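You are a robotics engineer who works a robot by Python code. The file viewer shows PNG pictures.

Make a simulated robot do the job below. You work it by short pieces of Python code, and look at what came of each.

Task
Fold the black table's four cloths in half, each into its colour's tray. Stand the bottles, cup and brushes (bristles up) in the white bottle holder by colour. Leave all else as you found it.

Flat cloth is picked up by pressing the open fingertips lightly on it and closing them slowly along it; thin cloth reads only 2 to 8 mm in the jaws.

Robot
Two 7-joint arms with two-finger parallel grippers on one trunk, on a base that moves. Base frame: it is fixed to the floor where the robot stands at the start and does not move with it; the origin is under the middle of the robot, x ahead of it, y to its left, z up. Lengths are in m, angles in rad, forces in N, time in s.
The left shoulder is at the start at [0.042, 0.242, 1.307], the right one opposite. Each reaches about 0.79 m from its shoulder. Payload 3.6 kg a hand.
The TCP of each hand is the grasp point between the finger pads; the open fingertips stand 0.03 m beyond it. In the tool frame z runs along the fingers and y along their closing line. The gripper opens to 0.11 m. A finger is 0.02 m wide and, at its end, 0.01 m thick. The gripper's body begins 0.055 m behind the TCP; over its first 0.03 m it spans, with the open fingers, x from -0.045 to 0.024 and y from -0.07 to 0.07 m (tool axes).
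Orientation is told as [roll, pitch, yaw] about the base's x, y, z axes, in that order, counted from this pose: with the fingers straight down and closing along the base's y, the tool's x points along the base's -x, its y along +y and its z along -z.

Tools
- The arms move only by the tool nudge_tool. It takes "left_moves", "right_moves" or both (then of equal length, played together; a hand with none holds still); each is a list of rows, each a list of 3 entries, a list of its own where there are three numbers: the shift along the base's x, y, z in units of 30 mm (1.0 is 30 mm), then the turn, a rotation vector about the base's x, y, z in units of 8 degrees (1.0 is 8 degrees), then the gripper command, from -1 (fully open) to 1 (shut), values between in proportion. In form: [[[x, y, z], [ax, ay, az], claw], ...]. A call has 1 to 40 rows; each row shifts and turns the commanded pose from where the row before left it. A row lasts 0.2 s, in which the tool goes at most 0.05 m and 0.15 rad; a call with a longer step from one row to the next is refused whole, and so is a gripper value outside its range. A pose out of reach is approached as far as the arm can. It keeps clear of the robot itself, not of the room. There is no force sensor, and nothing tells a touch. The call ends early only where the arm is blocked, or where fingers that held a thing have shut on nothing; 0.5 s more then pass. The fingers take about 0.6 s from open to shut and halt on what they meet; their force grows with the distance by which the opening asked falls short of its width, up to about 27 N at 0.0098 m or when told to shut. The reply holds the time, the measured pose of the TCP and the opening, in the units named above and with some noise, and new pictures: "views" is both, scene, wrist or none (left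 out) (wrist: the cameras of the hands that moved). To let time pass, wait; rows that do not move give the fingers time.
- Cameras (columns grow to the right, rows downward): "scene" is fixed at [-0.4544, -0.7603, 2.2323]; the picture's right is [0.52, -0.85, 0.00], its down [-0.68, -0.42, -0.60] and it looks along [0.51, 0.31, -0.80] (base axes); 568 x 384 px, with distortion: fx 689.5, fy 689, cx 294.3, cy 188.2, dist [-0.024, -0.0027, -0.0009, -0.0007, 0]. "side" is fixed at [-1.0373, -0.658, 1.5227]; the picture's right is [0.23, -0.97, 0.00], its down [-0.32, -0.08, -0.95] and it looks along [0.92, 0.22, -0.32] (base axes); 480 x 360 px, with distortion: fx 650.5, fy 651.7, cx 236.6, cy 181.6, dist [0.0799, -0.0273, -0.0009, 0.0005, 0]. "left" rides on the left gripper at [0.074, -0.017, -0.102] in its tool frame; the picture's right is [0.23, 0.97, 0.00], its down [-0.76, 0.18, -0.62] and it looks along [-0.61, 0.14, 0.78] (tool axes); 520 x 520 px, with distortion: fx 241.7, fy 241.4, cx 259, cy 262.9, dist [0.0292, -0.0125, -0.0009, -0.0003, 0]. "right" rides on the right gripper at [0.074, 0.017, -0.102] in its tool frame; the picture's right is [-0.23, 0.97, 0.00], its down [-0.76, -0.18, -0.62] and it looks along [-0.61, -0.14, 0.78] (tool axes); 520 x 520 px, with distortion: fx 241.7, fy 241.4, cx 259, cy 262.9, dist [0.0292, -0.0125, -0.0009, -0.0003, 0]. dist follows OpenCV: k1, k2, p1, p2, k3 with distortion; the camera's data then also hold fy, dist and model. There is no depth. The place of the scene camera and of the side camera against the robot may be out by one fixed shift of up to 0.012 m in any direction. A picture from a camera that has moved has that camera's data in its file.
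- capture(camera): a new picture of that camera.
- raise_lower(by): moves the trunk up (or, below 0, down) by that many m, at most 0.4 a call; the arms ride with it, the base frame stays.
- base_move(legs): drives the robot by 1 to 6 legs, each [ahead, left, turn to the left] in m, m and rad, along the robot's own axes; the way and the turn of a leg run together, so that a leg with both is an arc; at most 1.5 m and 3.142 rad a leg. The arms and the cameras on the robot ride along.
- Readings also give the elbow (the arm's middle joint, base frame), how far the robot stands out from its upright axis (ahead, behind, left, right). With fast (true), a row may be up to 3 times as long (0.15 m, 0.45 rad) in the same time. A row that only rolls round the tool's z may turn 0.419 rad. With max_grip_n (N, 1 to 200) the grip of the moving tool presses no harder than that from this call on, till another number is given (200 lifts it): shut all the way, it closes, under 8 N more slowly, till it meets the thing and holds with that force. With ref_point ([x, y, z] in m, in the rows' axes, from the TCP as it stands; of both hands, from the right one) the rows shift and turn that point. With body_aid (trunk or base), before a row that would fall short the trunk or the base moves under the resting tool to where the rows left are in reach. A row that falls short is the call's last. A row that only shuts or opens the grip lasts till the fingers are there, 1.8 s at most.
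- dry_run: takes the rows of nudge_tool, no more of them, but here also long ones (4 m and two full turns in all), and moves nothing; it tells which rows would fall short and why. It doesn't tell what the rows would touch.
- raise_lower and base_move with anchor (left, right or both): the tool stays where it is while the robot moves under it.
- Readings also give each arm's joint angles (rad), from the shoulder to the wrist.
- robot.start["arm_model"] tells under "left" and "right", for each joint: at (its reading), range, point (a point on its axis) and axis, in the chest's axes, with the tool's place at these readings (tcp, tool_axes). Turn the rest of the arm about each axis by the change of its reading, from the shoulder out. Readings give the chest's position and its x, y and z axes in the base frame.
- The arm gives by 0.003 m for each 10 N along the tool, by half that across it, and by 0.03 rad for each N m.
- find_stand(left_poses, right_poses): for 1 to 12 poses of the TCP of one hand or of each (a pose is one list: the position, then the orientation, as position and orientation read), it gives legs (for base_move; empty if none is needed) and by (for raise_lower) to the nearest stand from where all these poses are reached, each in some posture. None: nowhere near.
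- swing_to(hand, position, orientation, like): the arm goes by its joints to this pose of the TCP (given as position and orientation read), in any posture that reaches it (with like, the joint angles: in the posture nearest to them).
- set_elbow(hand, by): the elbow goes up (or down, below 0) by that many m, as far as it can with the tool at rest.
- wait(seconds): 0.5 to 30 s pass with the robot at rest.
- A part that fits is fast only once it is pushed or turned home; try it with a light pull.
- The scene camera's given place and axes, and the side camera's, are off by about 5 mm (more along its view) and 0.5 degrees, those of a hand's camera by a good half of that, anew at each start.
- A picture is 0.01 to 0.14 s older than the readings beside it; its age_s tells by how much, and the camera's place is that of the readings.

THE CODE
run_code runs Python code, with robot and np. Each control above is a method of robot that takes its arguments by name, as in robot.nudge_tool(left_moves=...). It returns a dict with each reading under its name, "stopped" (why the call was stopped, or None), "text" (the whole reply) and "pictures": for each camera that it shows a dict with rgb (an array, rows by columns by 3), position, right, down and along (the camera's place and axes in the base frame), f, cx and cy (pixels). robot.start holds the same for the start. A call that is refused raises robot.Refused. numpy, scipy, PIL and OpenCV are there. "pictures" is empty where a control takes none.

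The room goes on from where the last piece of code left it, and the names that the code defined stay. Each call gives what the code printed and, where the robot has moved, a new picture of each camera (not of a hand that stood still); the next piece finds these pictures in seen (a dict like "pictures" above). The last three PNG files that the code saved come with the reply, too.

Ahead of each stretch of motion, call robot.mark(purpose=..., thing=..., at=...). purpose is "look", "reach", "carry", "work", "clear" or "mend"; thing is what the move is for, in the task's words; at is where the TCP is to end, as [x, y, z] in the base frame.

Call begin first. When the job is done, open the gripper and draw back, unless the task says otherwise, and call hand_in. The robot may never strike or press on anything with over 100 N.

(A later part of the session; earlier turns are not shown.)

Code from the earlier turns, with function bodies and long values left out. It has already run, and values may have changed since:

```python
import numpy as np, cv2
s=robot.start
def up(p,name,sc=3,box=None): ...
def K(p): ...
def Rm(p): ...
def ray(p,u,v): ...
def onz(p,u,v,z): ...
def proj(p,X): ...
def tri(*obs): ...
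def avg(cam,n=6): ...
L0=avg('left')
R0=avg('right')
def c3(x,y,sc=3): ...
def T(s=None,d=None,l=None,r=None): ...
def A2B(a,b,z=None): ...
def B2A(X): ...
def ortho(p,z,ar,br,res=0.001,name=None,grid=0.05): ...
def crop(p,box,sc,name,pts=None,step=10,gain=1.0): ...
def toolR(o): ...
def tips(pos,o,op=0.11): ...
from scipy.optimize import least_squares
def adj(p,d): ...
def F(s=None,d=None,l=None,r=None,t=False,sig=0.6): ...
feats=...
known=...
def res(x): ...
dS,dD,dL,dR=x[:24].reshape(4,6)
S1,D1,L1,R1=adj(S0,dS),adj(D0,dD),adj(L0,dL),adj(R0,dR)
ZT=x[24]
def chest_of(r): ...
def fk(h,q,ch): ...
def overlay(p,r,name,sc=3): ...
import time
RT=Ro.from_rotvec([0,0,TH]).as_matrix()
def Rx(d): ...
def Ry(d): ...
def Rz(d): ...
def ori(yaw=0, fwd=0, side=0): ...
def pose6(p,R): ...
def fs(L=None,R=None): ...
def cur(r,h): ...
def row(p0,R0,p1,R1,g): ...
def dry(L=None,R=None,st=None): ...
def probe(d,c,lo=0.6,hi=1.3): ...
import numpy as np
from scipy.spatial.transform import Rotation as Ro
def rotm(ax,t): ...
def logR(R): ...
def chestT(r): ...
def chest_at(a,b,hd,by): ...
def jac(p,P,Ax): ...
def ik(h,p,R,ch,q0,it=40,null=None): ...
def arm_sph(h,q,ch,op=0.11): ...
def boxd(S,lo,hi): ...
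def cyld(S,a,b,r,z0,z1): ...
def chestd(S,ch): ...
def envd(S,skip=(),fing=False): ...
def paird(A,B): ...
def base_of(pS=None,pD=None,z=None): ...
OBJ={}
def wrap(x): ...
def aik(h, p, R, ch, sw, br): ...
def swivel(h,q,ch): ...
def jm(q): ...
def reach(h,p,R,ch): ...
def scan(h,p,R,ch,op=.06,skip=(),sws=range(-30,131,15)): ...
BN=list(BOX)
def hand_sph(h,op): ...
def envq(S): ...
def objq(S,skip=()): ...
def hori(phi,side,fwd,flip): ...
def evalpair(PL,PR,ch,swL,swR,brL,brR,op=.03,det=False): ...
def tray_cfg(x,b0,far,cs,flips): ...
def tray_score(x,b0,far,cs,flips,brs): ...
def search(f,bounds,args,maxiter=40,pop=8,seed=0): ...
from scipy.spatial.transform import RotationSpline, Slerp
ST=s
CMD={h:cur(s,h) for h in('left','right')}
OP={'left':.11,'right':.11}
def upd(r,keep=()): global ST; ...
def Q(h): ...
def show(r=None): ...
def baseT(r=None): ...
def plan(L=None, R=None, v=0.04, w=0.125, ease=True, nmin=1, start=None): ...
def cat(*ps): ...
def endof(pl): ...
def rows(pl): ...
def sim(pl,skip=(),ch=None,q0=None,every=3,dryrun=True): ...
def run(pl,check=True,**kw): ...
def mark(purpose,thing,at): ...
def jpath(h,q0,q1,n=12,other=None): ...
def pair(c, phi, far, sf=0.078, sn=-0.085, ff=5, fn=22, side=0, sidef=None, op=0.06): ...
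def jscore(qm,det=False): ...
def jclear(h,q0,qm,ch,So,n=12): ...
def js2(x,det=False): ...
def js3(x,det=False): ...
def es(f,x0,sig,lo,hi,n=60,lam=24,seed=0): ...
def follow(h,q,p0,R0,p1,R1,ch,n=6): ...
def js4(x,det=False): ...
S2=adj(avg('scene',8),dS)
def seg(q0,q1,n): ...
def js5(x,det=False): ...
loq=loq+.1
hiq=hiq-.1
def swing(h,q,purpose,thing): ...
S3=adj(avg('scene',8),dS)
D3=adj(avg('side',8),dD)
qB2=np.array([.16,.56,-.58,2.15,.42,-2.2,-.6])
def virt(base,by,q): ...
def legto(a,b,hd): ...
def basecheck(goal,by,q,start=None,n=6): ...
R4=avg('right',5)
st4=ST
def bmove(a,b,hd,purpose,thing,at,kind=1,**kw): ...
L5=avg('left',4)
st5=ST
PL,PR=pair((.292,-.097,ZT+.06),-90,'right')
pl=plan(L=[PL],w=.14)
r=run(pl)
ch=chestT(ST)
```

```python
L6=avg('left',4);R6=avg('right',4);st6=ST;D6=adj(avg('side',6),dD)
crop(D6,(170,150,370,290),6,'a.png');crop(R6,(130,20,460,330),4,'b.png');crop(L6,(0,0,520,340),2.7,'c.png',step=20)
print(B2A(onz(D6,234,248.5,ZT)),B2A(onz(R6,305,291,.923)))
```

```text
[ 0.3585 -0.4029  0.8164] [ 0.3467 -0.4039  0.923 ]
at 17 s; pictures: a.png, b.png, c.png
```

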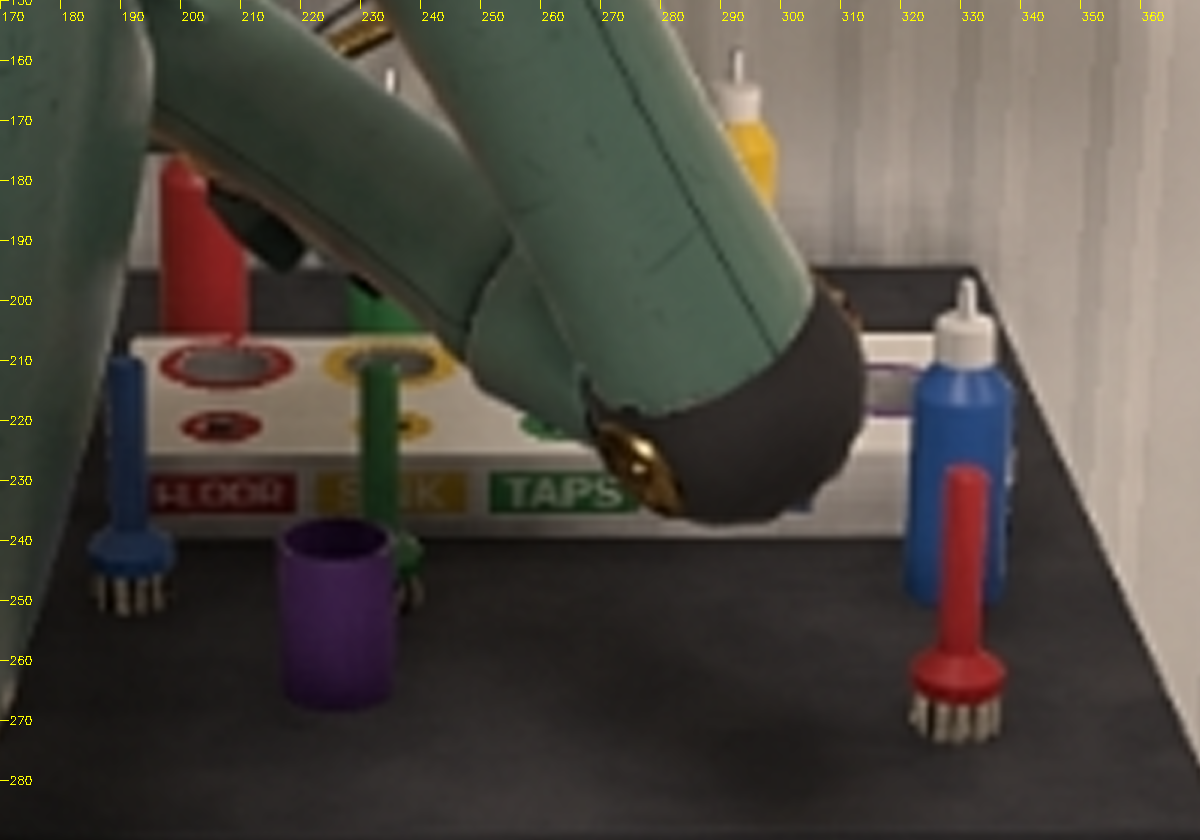

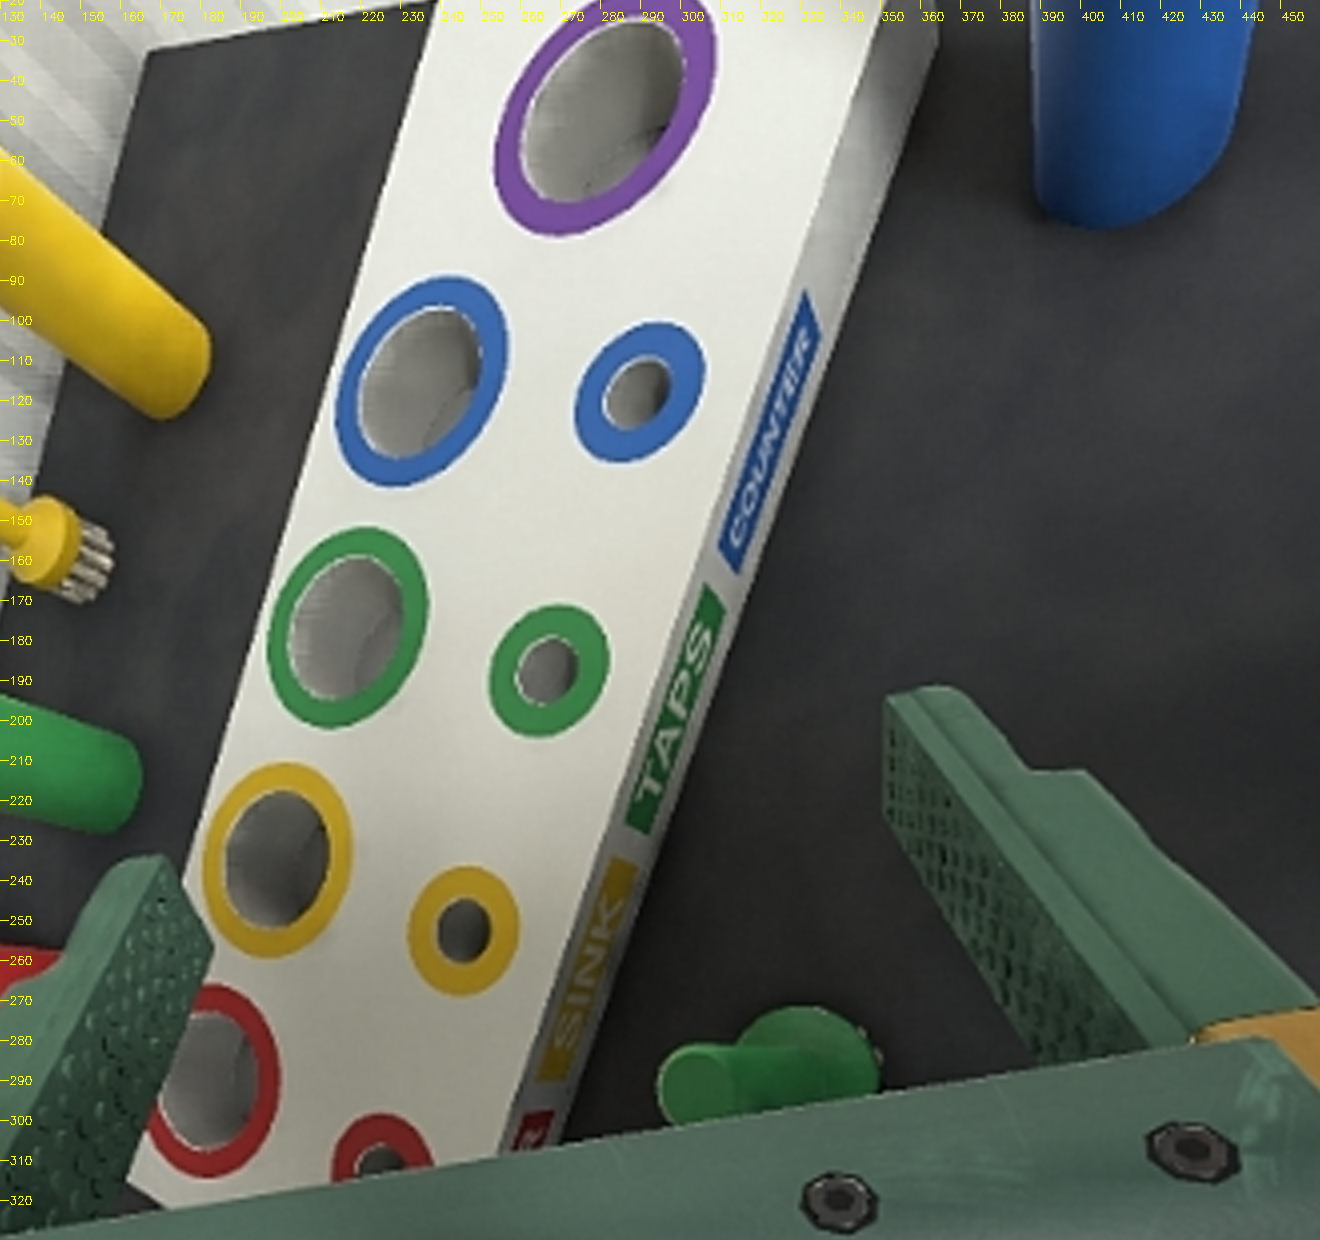

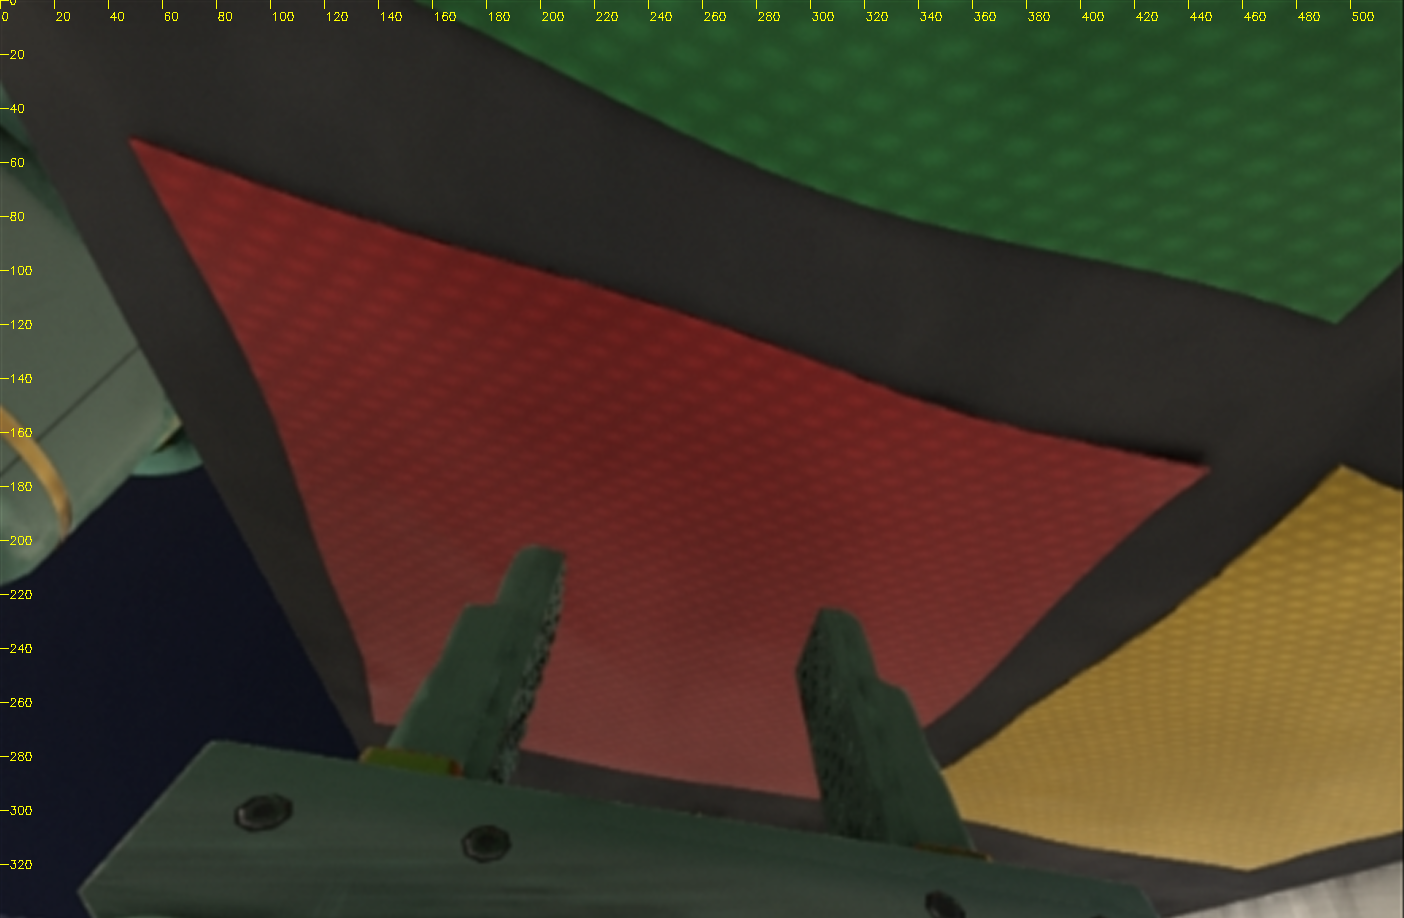

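```python
src5=r'''
from scipy.ndimage import map_coordinates
def setobj(n,a,b):
    for k in(n,n+'#t'):
        if k in OBJ: OBJ[k]=(a,b)+OBJ[k][2:]
def pT(p,X): return proj(p,np.atleast_2d(X)@RT.T)
def onT(p,uv,z):
    uv=np.atleast_2d(np.array(uv,float));n=cv2.undistortPoints(uv[:,None,:],K(p),np.array(p['dist'],float))[:,0]
    d=np.c_[n,np.ones(len(n))]@Rm(p);o=np.array(p['position']);return (o+d*((z-o[2])/d[:,2])[:,None])@RT
def samp(p,uv):
    im=p['rgb'].astype(float);return np.stack([map_coordinates(im[...,c],[uv[:,1],uv[:,0]],order=1,cval=np.nan) for c in range(3)],-1)
def circfit(P,r0=None):
    f=lambda x:np.hypot(P[:,0]-x[0],P[:,1]-x[1])-(x[2] if r0 is None else r0)
    c=P.mean(0);x=least_squares(f,[c[0],c[1],np.hypot(*(P[:,:2]-c[:2]).T).mean()],loss='cauchy',f_scale=.0004).x;return x,f(x)
HOLE=dict(R=(.52,-.332),Y=(.52,-.407),G=(.52,-.482),B=(.52,-.557),P=(.4865,-.633),r=(.446,-.332),y=(.446,-.407),g=(.446,-.482),b=(.446,-.557));ZH=.857
RO=dict(R=.03,Y=.03,G=.03,B=.03,P=.032,r=.018,y=.018,g=.018,b=.018)
def ring(p,n,c=None,z=None,wins=(.009,.004)):
    c=np.array(HOLE[n] if c is None else c[:2]);z=z or ZH;r=RO[n]
    for win in wins:
        E=[];rr=np.linspace(r-win,r+win,41)
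        for t in np.linspace(0,2*np.pi,72,endpoint=False):
            X=np.c_[c[0]+rr*np.cos(t),c[1]+rr*np.sin(t),np.full(41,z)];I=samp(p,pT(p,X))
            if np.isnan(I).any(): continue
            ch_={'r':I[:,1],'y':I[:,2],'g':I[:,0],'b':I[:,0],'p':I[:,1]}[n.lower()];g=np.convolve(np.gradient(ch_),np.ones(5)/5,'same');i=g.argmax()
            sat=(I.max(1)-I.min(1))/(I.max(1)+1);k=int(.0028/(2*win/40))
            if i<3 or i>37 or sat[max(i-k,0)]<.3 or sat[min(i+k,40)]>.3: continue
            w=np.maximum(g[max(i-6,0):i+7]-.4*g[i],0);E.append((X[max(i-6,0):i+7]*w[:,None]).sum(0)/w.sum())
        if len(E)<22: return None
        E=np.array(E);x,e=circfit(E);c=x[:2];r=x[2]
    ok=np.abs(e)<.0008
    if ok.sum()<26 or abs(r-RO[n])>.003: return None
    return np.r_[c,z],r,int(ok.sum())
def corner(p,X,z,d1,d2,L=.03):
    # cloth corner near X (table frame); d1,d2: edge directions from it
    X=np.array(X[:2],float)
    for win in(.012,.005):
        ls=[]
        for d,o in((d1,d2),(d2,d1)):
            d=np.array(d,float);o=np.array(o,float);E=[];tt=np.linspace(-win,win,41)
            for s_ in np.linspace(.005 if win<.01 else .012,L,10):
                Y=np.c_[X+d*s_+tt[:,None]*o,np.full(41,z)];I=samp(p,pT(p,Y))
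                if np.isnan(I).any():return None
                v=I.max(1);g=np.convolve(np.gradient(v),np.ones(3)/3,'same');i=g.argmax();w=np.maximum(g[max(i-8,0):i+9]-.4*g[i],0)
                if w.sum()<=0:return None
                E.append((Y[max(i-8,0):i+9,:2]*w[:,None]).sum(0)/w.sum())
            E=np.array(E);m=E.mean(0);_,sv,V=np.linalg.svd(E-m);ls.append((V[1],V[1]@m))
            if win<.01 and sv[1]>.0025:return None
        X=np.linalg.solve([l[0] for l in ls],[l[1] for l in ls])
    return np.r_[X,z]
'''
exec(src5)
setobj('gb',.355,-.403)
CC={'rNL':(.17,.03),'rNR':(.166,-.218),'rFL':(.42,.025),'rFR':(.418,-.225),'yNL':(.453,.031),'yNR':(.451,-.218),'yFL':(.706,.027),'yFR':(.705,-.222),'gFL':(.42,.307),'gFR':(.416,.058),'gNR':(.165,.065),'bNL':(.452,.313),'bNR':(.45,.067),'bFL':(.70,.313)}
S2r=adj(S2,np.zeros(6))
VIEW={'L0':(L0,'l'),'L5':(L5,'l'),'L6':(L6,'l'),'R4':(R4,'r'),'R6':(R6,'r'),'S2':(S2,'s'),'S3':(S3,'s'),'D3':(D3,'d')}
OBS=[]
for vn,(p,c) in VIEW.items():
    txt=vn
    for n in HOLE:
        o=ring(p,n)
        if o: OBS.append((vn,n,pT(p,o[0])[0]));txt+=' %s(%.4f %.4f r%.4f %d)'%(n,*o[0][:2],o[1],o[2])
    print(txt);txt='    '
    if c=='r':continue
    for n,X in CC.items():
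        try:o=corner(p,X,ZT,(1,0) if n[1]=='N' else (-1,0),(0,-1) if n[2]=='L' else (0,1))
        except Exception:o=None
        if o is not None and np.linalg.norm(o[:2]-X)<.012: OBS.append((vn,n,pT(p,o)[0]));txt+=' %s(%.4f %.4f)'%(n,*o[:2])
    print(txt)
ft=np.array([[x,y,.03] for x in(-.01,.01) for y in(-.055,.055)])
def tool2px(p,st,h,X): return proj(p,np.array(st[h+'_position'])+np.atleast_2d(X)@toolR(st[h+'_orientation']).T)
crop(L5,(120,170,400,290),5,'a.png',tool2px(L5,st5,'left',ft));crop(R6,(120,170,400,290),5,'b.png',tool2px(R6,st6,'right',ft))
ft2=ft*[1,.0589/.11,1];crop(L6,(120,170,400,290),5,'c.png',tool2px(L6,st6,'left',ft2))
```

```text
L0 Y(0.5223 -0.4108 r0.0312 49) G(0.5226 -0.4865 r0.0312 70) r(0.4469 -0.3354 r0.0180 72) y(0.4471 -0.4107 r0.0181 72) g(0.4474 -0.4865 r0.0184 37)
     rFL(0.4234 0.0228) rFR(0.4189 -0.2285) yNL(0.4548 0.0285) yNR(0.4510 -0.2216) yFL(0.7085 0.0220) yFR(0.7054 -0.2285) gFR(0.4182 0.0557) bNR(0.4507 0.0624)
L5 R(0.5238 -0.3349 r0.0310 39) Y(0.5241 -0.4104 r0.0311 70) G(0.5245 -0.4861 r0.0315 30) r(0.4486 -0.3348 r0.0181 72) y(0.4488 -0.4100 r0.0182 72)
     rFL(0.4259 0.0241) rFR(0.4210 -0.2277) yNL(0.4562 0.0296) yNR(0.4533 -0.2211) gFL(0.4241 0.3072) gFR(0.4200 0.0562) gNR(0.1675 0.0643) bNL(0.4557 0.3123)
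L6
     rFL(0.4205 0.0135)
R4 Y(0.5163 -0.4069 r0.0312 40) G(0.5177 -0.4819 r0.0310 70) B(0.5195 -0.5573 r0.0312 71) P(0.4865 -0.6339 r0.0335 71) r(0.4407 -0.3334 r0.0181 39) y(0.4421 -0.4079 r0.0182 72) g(0.4436 -0.4830 r0.0183 72) b(0.4452 -0.5586 r0.0184 72)
R6 R(0.5160 -0.3338 r0.0308 51) Y(0.5180 -0.4081 r0.0310 72) G(0.5199 -0.4831 r0.0312 70) B(0.5217 -0.5586 r0.0315 71) P(0.4884 -0.6355 r0.0337 72) r(0.4422 -0.3345 r0.0181 36) y(0.4436 -0.4089 r0.0183 72) g(0.4450 -0.4839 r0.0184 72) b(0.4465 -0.5597 r0.0185 72)
S2 R(0.5195 -0.3313 r0.0308 67) Y(0.5198 -0.4063 r0.0312 58) G(0.5200 -0.4817 r0.0308 64) B(0.5205 -0.5572 r0.0309 65) r(0.4443 -0.3315 r0.0178 68) y(0.4447 -0.4069 r0.0181 60) g(0.4449 -0.4821 r0.0179 67) b(0.4452 -0.5575 r0.0178 55)
     rNR(0.1621 -0.2166) rFR(0.4158 -0.2242) yNL(0.4511 0.0353) yNR(0.4490 -0.2157) yFR(0.7035 -0.2220)
S3 R(0.5194 -0.3313 r0.0307 60) Y(0.5197 -0.4063 r0.0312 47) r(0.4443 -0.3315 r0.0178 66) y(0.4447 -0.4070 r0.0180 66)
     rNR(0.1620 -0.2165) rFR(0.4163 -0.2245) yNR(0.4490 -0.2158) bFL(0.7035 0.3157)
D3 R(0.5192 -0.3305 r0.0312 37) r(0.4445 -0.3311 r0.0178 35) g(0.4449 -0.4816 r0.0179 28)
at 17 s; pictures: a.png, b.png, c.png
```

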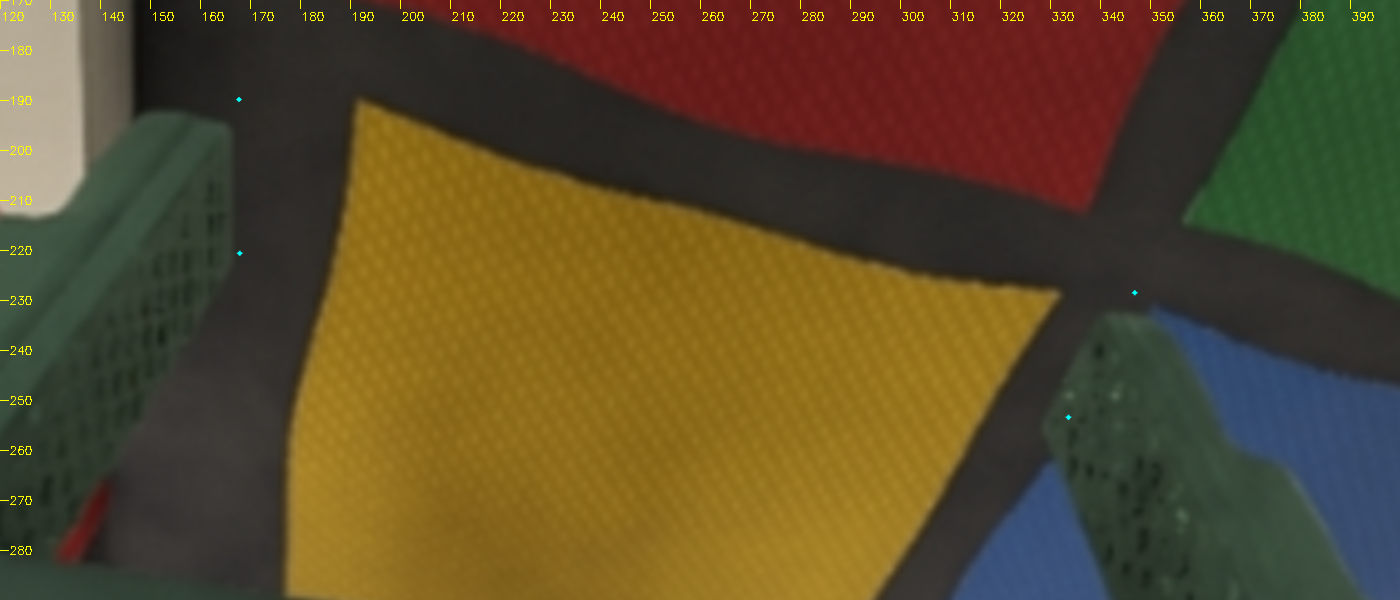

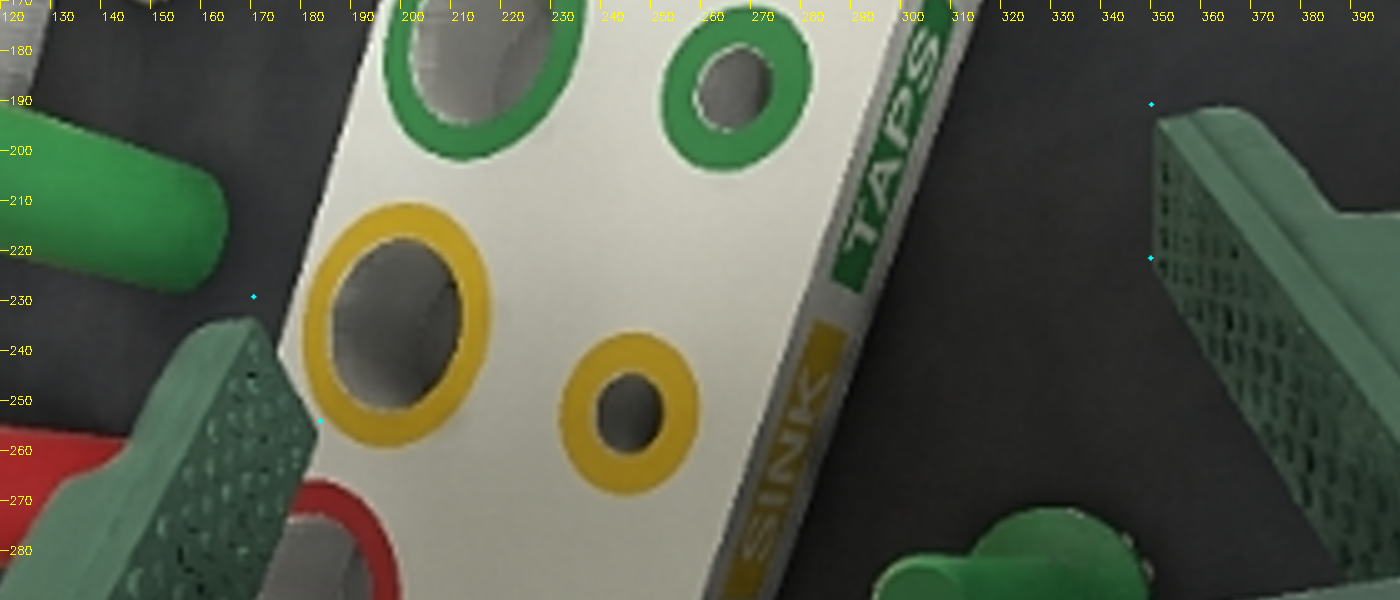

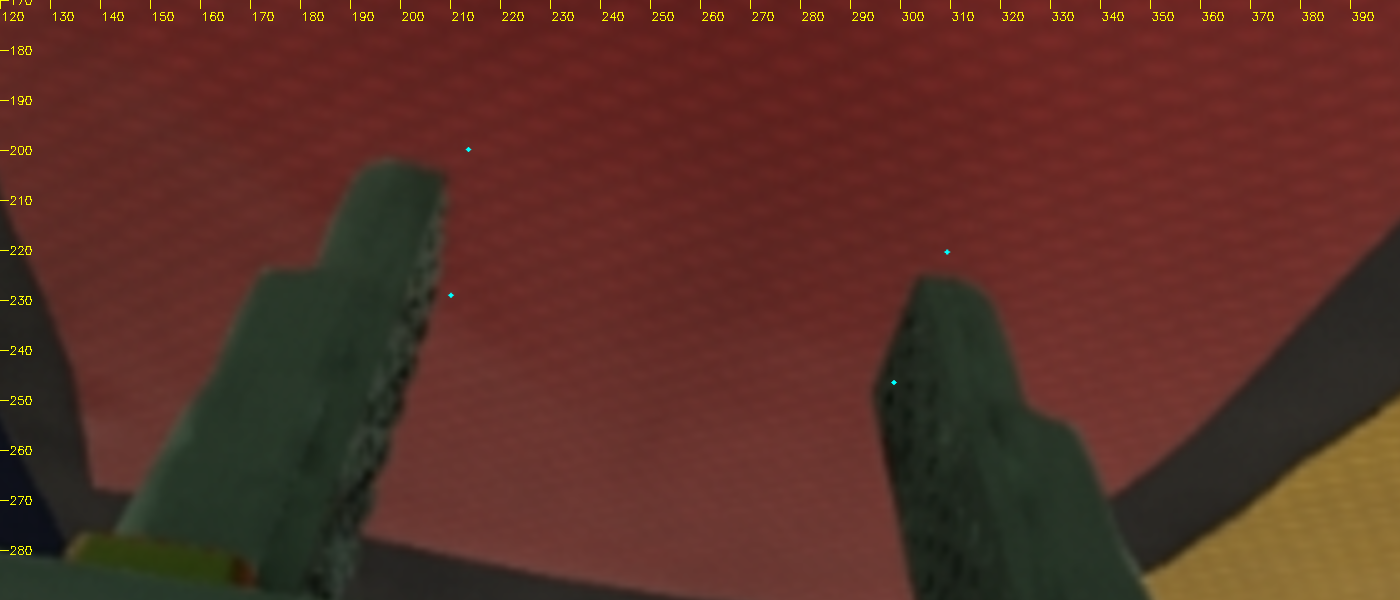

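```python
def blob(p,u,v,r=13):
    g=p['rgb'].astype(float)[...,1];y,x=np.mgrid[int(v)-r:int(v)+r+1,int(u)-r:int(u)+r+1];w=g[y,x];bg=np.median(np.r_[w[0],w[-1],w[:,0],w[:,-1]])
    c=p['rgb'].astype(float)[y,x];gr=c[...,1]-c[...,0];m=(gr<.5*np.median(np.r_[gr[0],gr[-1]])).astype(np.uint8)
    n,lab=cv2.connectedComponents(m);k=lab[r,r];m=lab==k;return np.array([x[m].mean(),y[m].mean()])
BL_=[blob(L0,*a) for a in((97.5,301),(180.3,312.5),(350.2,337),(411.5,346))];BR_=[blob(R4,*a) for a in((92,358),(157.5,348),(340,320.7),(428.3,308.5))]
print(BL_,BR_)
def camtool(p,st,h):
    Rt=toolR(st[h+'_orientation']);q=dict(p);q['position']=Rt.T@(p['position']-st[h+'_position']);q['right'],q['down'],q['along']=Rm(p)@Rt;return q
def meancam(cs):
    q=dict(cs[0])
    for k in('position','right','down','along'):q[k]=np.mean([c[k] for c in cs],0)
    return q
CT={'l':meancam([camtool(L0,s,'left'),camtool(L5,st5,'left'),camtool(L6,st6,'left')]),'r':meancam([camtool(R0,s,'right'),camtool(R4,st4,'right'),camtool(R6,st6,'right')])}
for c in CT:print(CT[c]['position'],Rm(CT[c]))
def adjc(p,d):
    R=Rm(p);return adj(p,np.r_[R.T@d[:3],R.T@d[3:]])
TIP=[('l',(1,-.055),(166.4,194.8)),('l',(-1,-.055),(166.6,222.5)),('l',(1,.055),(340.5,232.8)),('l',(-1,.055),(328.7,255.3)),('l',(1,-.02945),(209.4,204.8)),('l',(1,.02945),(303.8,225.3)),('l',(-1,.02945),(294.4,248.5)),
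 ('r',(1,-.055),(170,233.6)),('r',(-1,-.055),(183.4,256.8)),('r',(1,.055),(351,194)),('r',(-1,.055),(350.8,223.5))]
OBS+= [('L6','rNL',np.array([47.5,50.5])),('L6','yNL',np.array([496.5,171.7])),('L6','gFR',np.array([495.2,119.8])),('L6','rNR',np.array([138,267.5])),('L6','yNRx',np.array([0,0]))][:4]
OBS+= [('L5','rNL',pT(L5,(.1725,.0285,ZT))[0])]
VIEW['S0']=(S1,'s');VIEW['D0']=(D1,'d')
for n,f in feats.items():
    if n in('tFR','tBL','tBR','Rt','Gt','Bt','yb','bb','shFR','l1','l2','l3','yFR','yNR','rNR','rFR'):
        for c,uv in f['o'].items():
            if c in'sd' or(c=='l' and n in('tBL','bb')):OBS.append(({'s':'S0','d':'D0','l':'L0'}[c],n,np.array(uv)))
def BA(VIEW,OBS,verbose=True):
    LN=sorted({o[1] for o in OBS});LN=[n for n in LN if n in CC or n in HOLE or sum(o[1]==n for o in OBS)>1];O=[o for o in OBS if o[1] in LN];HV=[v for v in VIEW if VIEW[v][1] in'lr']
    X0=[]
    for n in LN:
        X0.append(np.r_[HOLE[n],ZH] if n in HOLE else np.r_[CC[n],ZT] if n in CC else RT.T@tri(*[(VIEW[o[0]][0],*o[2]) for o in O if o[1]==n])[0])
    nv=len(HV);byv={v:[(LN.index(o[1]),o[2]) for o in O if o[0]==v] for v in VIEW}
    def unpack(x): return dict(zip('lrsd',x[:24].reshape(4,6))),dict(zip(HV,x[24:24+6*nv].reshape(-1,6))),x[24+6*nv:36+6*nv],x[36+6*nv:].reshape(-1,3)
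    def f(x):
        M,E,g,X=unpack(x);r=[]
        for v,(p,c) in VIEW.items():
            if not byv[v]:continue
            q=adjc(p,M[c])
            if v in E:q=adj(q,E[v]);r+=[E[v][:3]/.002,E[v][3:]/.004]
            i=[b[0] for b in byv[v]];sg=np.array([.25 if LN[k] in HOLE else .8 for k in i])[:,None]
            r.append(((pT(q,X[i])-[b[1] for b in byv[v]])/sg).ravel())
        for c,(sp,sr) in zip('lrsd',[(.002,.005),(.002,.005),(.01,.01),(.01,.01)]):r+=[M[c][:3]/sp,M[c][3:]/sr]
        C={c:adjc(CT[c],M[c]) for c in'lr'}
        for c,(sx,y),uv in TIP:r.append((proj(C[c],[sx*g[0],y,.03+g[1]])[0]-uv)/.5)
        r.append([g[1]/.0005,(g[0]-.0095)/.001])
        Bx=[[g[2],y,g[3]] for y in(-g[4],-g[5],g[5],g[4])]
        r+=[((proj(C['l'],Bx)-BL_)/.6).ravel(),((proj(C['r'],Bx)-BR_)/.6).ravel()]
        for c,P,uv in known:r.append((proj(adjc(S1 if c=='s' else D1,M[c]),P)[0]-uv)/1.5)
        for k,n in enumerate(LN):
            if n in CC or n in('tFR','tBL','tBR'):r.append([(X[k,2]-g[6])/.0007])
            if n in HOLE:
                r.append([(X[k,2]-g[7])/.0002])
                if n!='P':r.append((X[k,:2]-g[8:10]-Rz(np.degrees(g[10]))[:2,:2]@np.array([0 if n.isupper() else -g[11],-g[11]*'rygb'.index(n.lower())]))/.0003)
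        return np.concatenate(r)
    x0=np.r_[np.zeros(24+6*nv),.009,0,.024,-.062,.045,.027,ZT,ZH,.52,-.332,0,.075,np.ravel(X0)]
    so=least_squares(f,x0,loss='soft_l1',x_scale=.003);M,E,g,X=unpack(so.x);rr=f(so.x)
    if verbose:
        print('rms',np.sqrt(np.mean(rr**2)),np.abs(rr).max(),'g',g)
        for k in M:print(k,M[k]*1000)
        for k in E:print(k,E[k]*1000)
    return M,E,g,dict(zip(LN,X))
t0=time.time();M,E,g,LM=BA(VIEW,OBS);print(time.time()-t0)
for n in LM:print(n,LM[n])
```

```text
[array([ 97.2061, 301.364 ]), array([179.7287, 312.7766]), array([349.9776, 337.1119]), array([411.0787, 345.9055])] [array([ 91.9315, 357.8219]), array([157.6098, 347.7683]), array([339.7857, 320.8571]), array([428.1406, 308.2266])]
[ 0.0737 -0.0171 -0.1032] [[ 0.2279  0.9737 -0.0004]
 [-0.7614  0.178  -0.6233]
 [-0.6068  0.1424  0.782 ]]
[ 0.0739  0.017  -0.103 ] [[-0.2271  0.9739  0.0003]
 [-0.7613 -0.1773 -0.6237]
 [-0.6073 -0.1418  0.7817]]
rms 0.4413888671368047 2.511995685570298 g [ 0.0094 -0.0002  0.0207 -0.0612  0.0469  0.0258  0.8182  0.8571  0.5198 -0.3325  0.0071  0.0752]
l [ 0.8207 -1.0448 -3.7636  2.6287  9.2918 -0.2281]
r [-0.1076 -2.4141  1.0786 -1.356  -0.6371  7.1185]
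s [-2.6774  0.2981  0.6149  0.1359  2.3835 -1.5852]
d [-1.1407  2.9067  4.3286  1.7814  1.4039 -3.6324]
L0 [ 0.491  -0.59   -0.4735 -2.5693 -0.2343  0.2647]
L5 [-0.0728 -0.8701 -0.2183 -1.5524  0.3306  0.6782]
L6 [-0.1781  1.4618 -1.5256  3.3181 -0.2554 -0.7128]
R4 [ 0.0331  1.6241  1.5456  4.0533 -2.6289 -0.2468]
R6 [-1.2692  0.6591  1.4947  6.9844 -0.7583  0.1605]
9.246733903884888
B [ 0.5214 -0.5582  0.8571]
Bt [ 0.3633 -0.6472  0.9501]
G [ 0.5208 -0.483   0.857 ]
Gt [ 0.6566 -0.4096  0.9567]
P [ 0.487  -0.634   0.8571]
R [ 0.5197 -0.3326  0.857 ]
Rt [ 0.6426 -0.3171  0.9557]
Y [ 0.5202 -0.4077  0.857 ]
b [ 0.4462 -0.5587  0.8571]
bFL [0.7009 0.3118 0.8182]
bNL [0.4479 0.3164 0.8182]
bNR [0.4458 0.0654 0.8182]
bb [ 0.3535 -0.2968  0.9235]
g [ 0.4457 -0.4834  0.8571]
gFL [0.4161 0.3112 0.8182]
gFR [0.4138 0.0596 0.8179]
gNR [0.1599 0.0656 0.8182]
l1 [ 0.4629 -0.5107  1.2272]
l2 [ 0.4643 -0.6315  1.2268]
l3 [ 0.4621 -0.3751  1.2271]
r [ 0.4446 -0.333   0.8571]
rFL [0.4183 0.0236 0.8194]
rFR [ 0.4155 -0.2258  0.8181]
rNL [0.1653 0.0294 0.8182]
rNR [ 0.1622 -0.2192  0.8184]
shFR [ 0.459  -0.7176  1.1963]
tBL [0.752  0.339  0.8182]
tBR [ 0.7598 -0.7191  0.8181]
tFR [ 0.1482 -0.7193  0.8181]
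y [ 0.4452 -0.4082  0.857 ]
yFL [0.7033 0.0262 0.8182]
yFR [ 0.7018 -0.2238  0.8181]
yNL [0.4498 0.0321 0.8179]
yNR [ 0.4476 -0.2188  0.8183]
yb [ 0.7129 -0.4952  0.9239]
at 17 s; pictures: none, as the robot has not moved
```

```python
def cal(p,c): 
    if c=='s': return adjc(adj(p,dS),M['s'])
    if c=='d': return adjc(adj(p,dD),M['d'])
    return adjc(p,M[c])
def look(cam,n=4): return cal(avg(cam,n),{'left':'l','right':'r','scene':'s','side':'d'}[cam])
for n in HOLE: HOLE[n]=tuple(LM[n][:2])
RO.update(dict(R=.031,Y=.031,G=.031,B=.031,P=.0335));ZT=.818
ch=chestT(ST)
PL,PR=pair((.2905,-.098,ZT+.075),-90.6,'right')
qr=aik('right',PR[0],PR[1],ch,np.radians(62),-1);print(qr);jpath('right',Q('right'),qr,12)
```

```text
[ 0.684   0.2764 -1.1294  1.8168  1.6004 -2.4299  0.6296]
0.00 [ 0.362 -0.42   0.976] dev 0.000 holder 24 0.113 obj 0.052 ch 0.138 pair 0.270
0.08 [ 0.363 -0.394  0.963] dev 0.011 holder 11 0.101 obj 0.026 ch 0.136 pair 0.257
0.17 [ 0.362 -0.369  0.952] dev 0.020 holder 11 0.090 obj 0.017 ch 0.133 pair 0.244
0.25 [ 0.36  -0.343  0.943] dev 0.026 holder 11 0.080 obj 0.030 ch 0.131 pair 0.231
0.33 [ 0.356 -0.318  0.936] dev 0.031 holder 11 0.071 obj 0.033 ch 0.129 pair 0.219
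0.42 [ 0.351 -0.294  0.93 ] dev 0.032 holder 11 0.064 obj 0.039 ch 0.128 pair 0.201
0.50 [ 0.345 -0.272  0.926] dev 0.032 holder 12 0.062 obj 0.044 ch 0.127 pair 0.184
0.58 [ 0.337 -0.251  0.923] dev 0.030 holder 12 0.065 obj 0.051 ch 0.125 pair 0.168
0.67 [ 0.329 -0.231  0.921] dev 0.026 holder 12 0.074 obj 0.061 ch 0.124 pair 0.153
0.75 [ 0.32  -0.214  0.92 ] dev 0.021 holder 12 0.085 obj 0.071 ch 0.124 pair 0.138
0.83 [ 0.31  -0.198  0.92 ] dev 0.015 holder 12 0.098 obj 0.082 ch 0.123 pair 0.124
0.92 [ 0.3   -0.184  0.921] dev 0.008 holder 12 0.111 obj 0.092 ch 0.123 pair 0.112
1.00 [ 0.29  -0.173  0.923] dev 0.000 holder 12 0.123 obj 0.101 ch 0.122 pair 0.101
at 17 s; pictures: none, as the robot has not moved
```

```python
pr,Rr=CMD['right']
def mid(R0,R1,t):return Slerp([0,1],Ro.from_matrix([R0,R1]))(t).as_matrix()
PL,PR=pair((.2905,-.098,ZT+.06),-90.6,'right')
sim(plan(R=[((.34,-.3,.975),mid(Rr,PR[1],.45),.085),PR]),every=1,dryrun=False)
PL2,PR2=pair((.2905,-.098,ZT+.105),-90.6,'right')
for sw in(68,75):
    qr=aik('right',PR2[0],PR2[1],ch,np.radians(sw),-1);print(qr,jclear('right',Q('right'),qr,ch,arm_sph('left',Q('left'),ch),30)[:4])
```

```text
0 |r e0.000 jm0.37 rc0.34 sw 39 holder/11 0.111 gb#t/24 0.038 ch0.12 pair 0.259
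 1 |r e0.000 jm0.39 rc0.34 sw 31 holder/11 0.108 gb#t/24 0.027 ch0.10 pair 0.241
 2 |r e0.000 jm0.36 rc0.35 sw 22 holder/11 0.104 gb#t/25 0.044 ch0.06 pair 0.220
 3 |r e0.000 jm0.26 rc0.36 sw 12 holder/11 0.102 bb#t/11 0.045 ch0.02 pair 0.200
 4 |r e0.000 jm0.21 rc0.37 sw  4 holder/11 0.099 bb#t/12 0.038 ch-0.01 pair 0.180
 5 |r e0.000 jm0.11 rc0.39 sw -2 holder/12 0.098 bb#t/12 0.042 ch-0.03 pair 0.156
 6 |r e0.000 jm0.05 rc0.40 sw -5 holder/12 0.106 bb#t/12 0.067 ch-0.05 pair 0.129
 7 |r e0.000 jm0.05 rc0.42 sw -3 holder/12 0.123 bb#t/12 0.092 ch-0.05 pair 0.110
 8 |r e0.000 jm0.04 rc0.42 sw -3 shelf/10 0.130 bb/12 0.100 ch-0.05 pair 0.100
N 9 {'right': array([ 0.1 , -0.36, -0.35,  1.78,  0.61, -2.57, -0.24])}
[ 0.8251  0.3154 -1.2224  1.8767  1.7537 -2.4219  0.7458] (np.float64(0.013093163043048722), np.float64(0.03875954634849566), np.float64(0.010391336011642771), np.float64(0.2745883007135675))
[ 0.9211  0.343  -1.3304  1.8767  1.7426 -2.2812  0.7166] (np.float64(0.008320879338745174), np.float64(0.043244571231647586), np.float64(0.006762924792828251), np.float64(0.27983666038423227))
at 17 s; pictures: none, as the robot has not moved
```

```python
SLn=arm_sph('left',Q('left'),ch);qn=Q('right')
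def js6(q,det=False):
    cl,dev,sink,L,p0,p1=jclear('right',qn,q,ch,SLn,25);R=fk('right',q,ch)[1]
    c=-min(cl,.032)*20+np.linalg.norm(p1-PR[0])+.2*np.linalg.norm(logR(R@PR[1].T))+max(1.05-swivel('right',q,ch),0)+max(abs(q[5])-2.5,0)
    return (c,cl,dev,p1,np.degrees(logR(R@PR[1].T))) if det else c
q6_,v=es(js6,aik('right',PR[0],PR[1],ch,1.08,-1),.08,loq,hiq,50,21);print(q6_,js6(q6_,True),np.degrees(swivel('right',q6_,ch)))
```

```text
[ 0.586   0.2614 -1.1273  1.8672  1.5137 -2.4764  0.6626] (np.float64(-0.41230481905812877), np.float64(0.022166066582224645), np.float64(0.031547692809211506), array([ 0.2649, -0.1706,  0.9094]), array([-0.6871, -1.5369,  0.4034])) 61.16502383337361
at 17 s; pictures: none, as the robot has not moved
```

```python
r=swing('right',q6_,'reach','red cloth')
R7r=avg('right',4);R7=cal(R7r,'r');st7=ST
ortho(R7,ZT,(0.1,0.5),(-0.3,0.1),name='a.png',res=.0005);ortho(cal(L6,'l'),ZT,(0.1,0.5),(-0.3,0.1),name='b.png',res=.0005);
```

```text
t 19.1 stopped None base [-0.06  -0.137  3.001] chest z 1.309 pitch 3.5
  left [ 0.2912 -0.0008  0.9045] dcmd [0. 0. 0.] 0.000 op 0.0589 q [ 0.4   0.55 -0.76  1.91  1.45 -1.77 -0.23] sw 51 lwall 4 0.074
  right [ 0.2655 -0.1708  0.9102] dcmd [0. 0. 0.] 0.000 op 0.11 q [ 0.63  0.28 -1.17  1.87  1.52 -2.44  0.67] sw 64 holder 12 0.135
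at 19 s; pictures: scene, right, side, a.png, b.png
```

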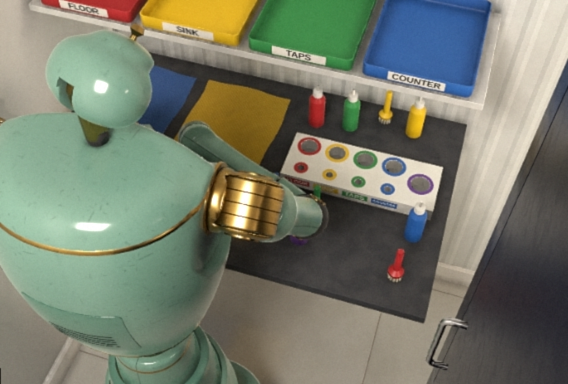

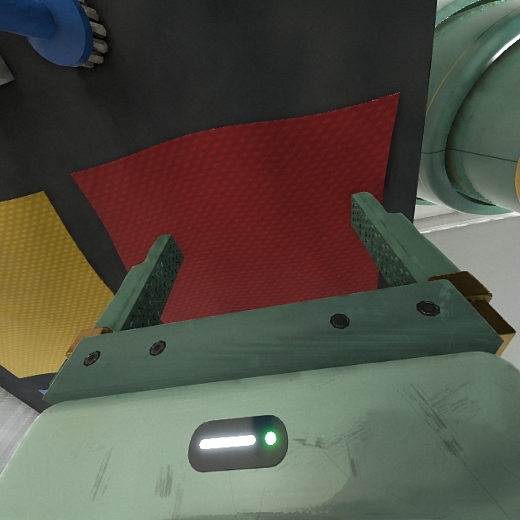

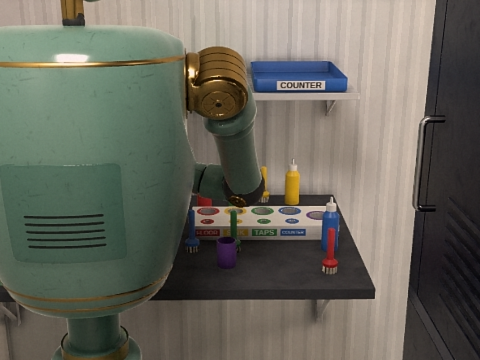

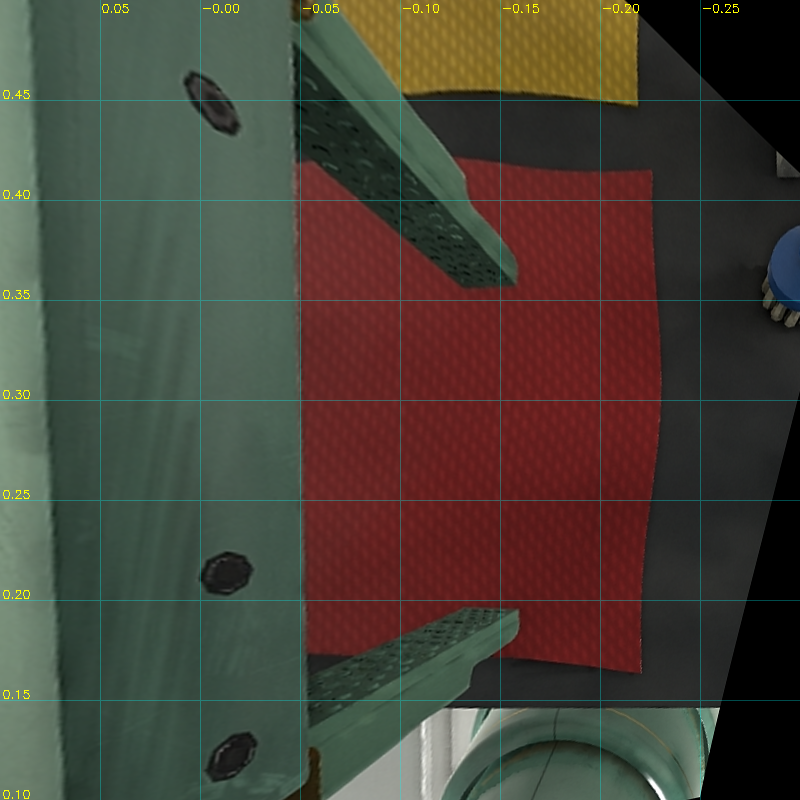

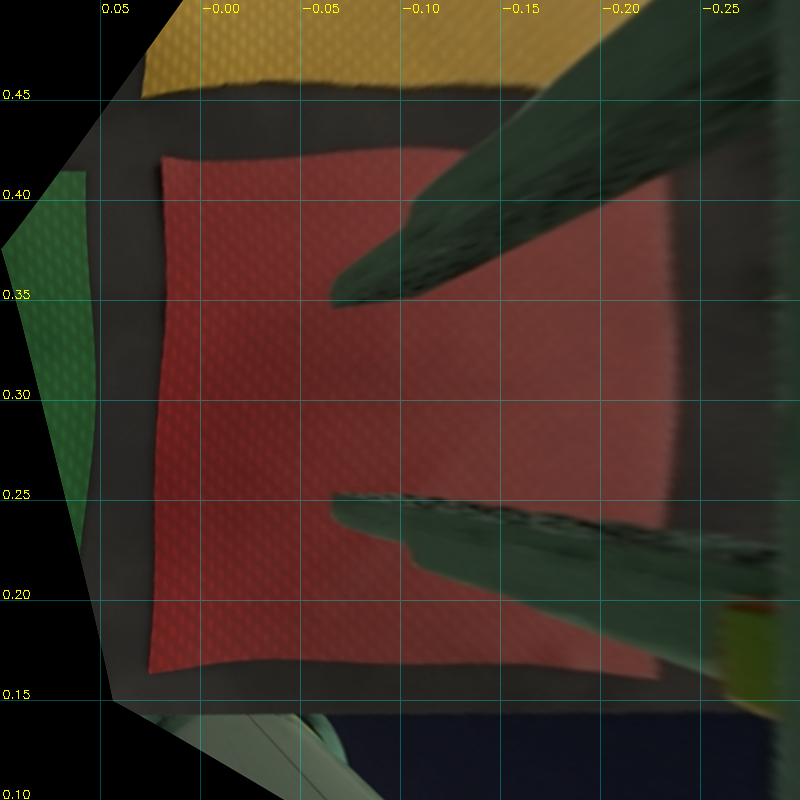

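```python
def tipose(tip,R,op,*f): return (np.array(tip,float)-.03*R[:,2],R,op,*f)
RL=hori(-90.8,0,22,0);RR=hori(-90.8,0,5,1)
tL=np.array([.294,-.013,.820]);tR=np.array([.291,-.178,.8153])
pl=plan(L=[tipose(tL+[0,0,.018],RL,.06),tipose(tL,RL,.06,.25)],R=[tipose(tR+[0,0,.018],RR,.06),tipose(tR,RR,.06,.25)],v=.03)
sim(pl,dryrun=False);mark('reach','red cloth',tipose(tL,RL,0)[0]);r=run(pl)
```

```text
0 |l e0.000 jm0.64 rc0.40 sw 51 lwall/4 0.078 bb/24 0.259 ch0.15 |r e0.000 jm0.49 rc0.42 sw 63 table/49 0.129 bb/12 0.097 ch0.11 pair 0.098
 3 |l e0.000 jm0.77 rc0.43 sw 50 table/50 0.080 bb/24 0.256 ch0.14 |r e0.000 jm0.65 rc0.45 sw 62 table/37 0.083 bb#t/55 0.078 ch0.11 pair 0.100
 5 |l e0.000 jm0.78 rc0.43 sw 50 table/50 0.075 bb/24 0.256 ch0.14 |r e0.000 jm0.65 rc0.46 sw 62 table/37 0.078 bb#t/55 0.075 ch0.11 pair 0.101
N 6 {'left': array([ 0.35,  0.48, -0.76,  1.73,  1.33, -1.63, -0.43]), 'right': array([ 0.56,  0.24, -1.12,  1.62,  1.24, -2.11,  0.3 ])}
t 20.4 stopped None base [-0.06  -0.137  3.001] chest z 1.309 pitch 3.4
  left [ 0.2942 -0.0014  0.8532] dcmd [0.  0.3 5.4] 0.008 op 0.0589 q [ 0.36  0.49 -0.77  1.74  1.35 -1.63 -0.43] sw 50 table 38 0.081
  right [ 0.2906 -0.175   0.8495] dcmd [-0.5  0.4  4.3] 0.005 op 0.0605 q [ 0.58  0.25 -1.13  1.62  1.27 -2.12  0.31] sw 63 table 37 0.082
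at 20 s; pictures: scene, right, left, side
```

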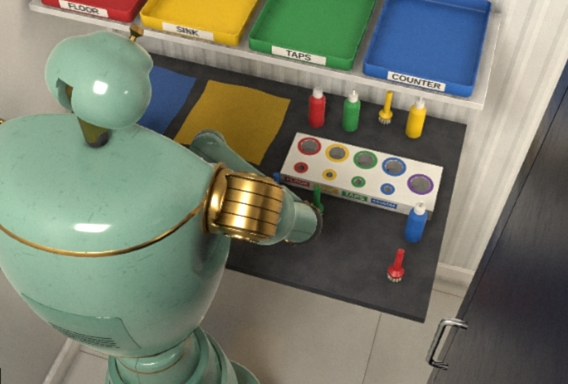

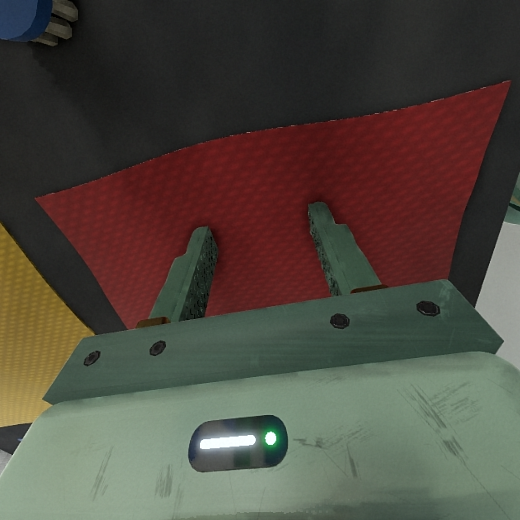

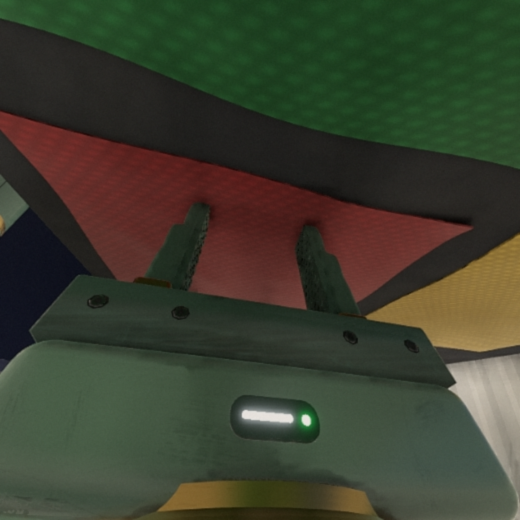

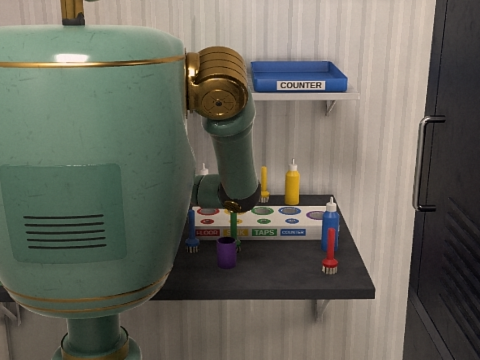

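```python
rl=robot.capture(camera='left');print(rl['text'][:300]);rr_=robot.capture(camera='right')
crop(rl['pictures']['left'],(140,150,380,300),5,'a.png',gain=1.5);crop(rr_['pictures']['right'],(140,150,380,300),5,'b.png',gain=1.5)
print(RT.T@rl['pictures']['left']['position'],RT.T@rr_['pictures']['right']['position'])
for h,c in(('left','l'),('right','r')):print(CMD[h][0]+CMD[h][1]@CT[c]['position'])
```

```text
taken
[0.2789 0.1058 0.921 ] [ 0.2734 -0.2389  0.9589]
[0.2785 0.1055 0.9159]
[ 0.2731 -0.2398  0.9543]
at 20 s; pictures: a.png, b.png
```

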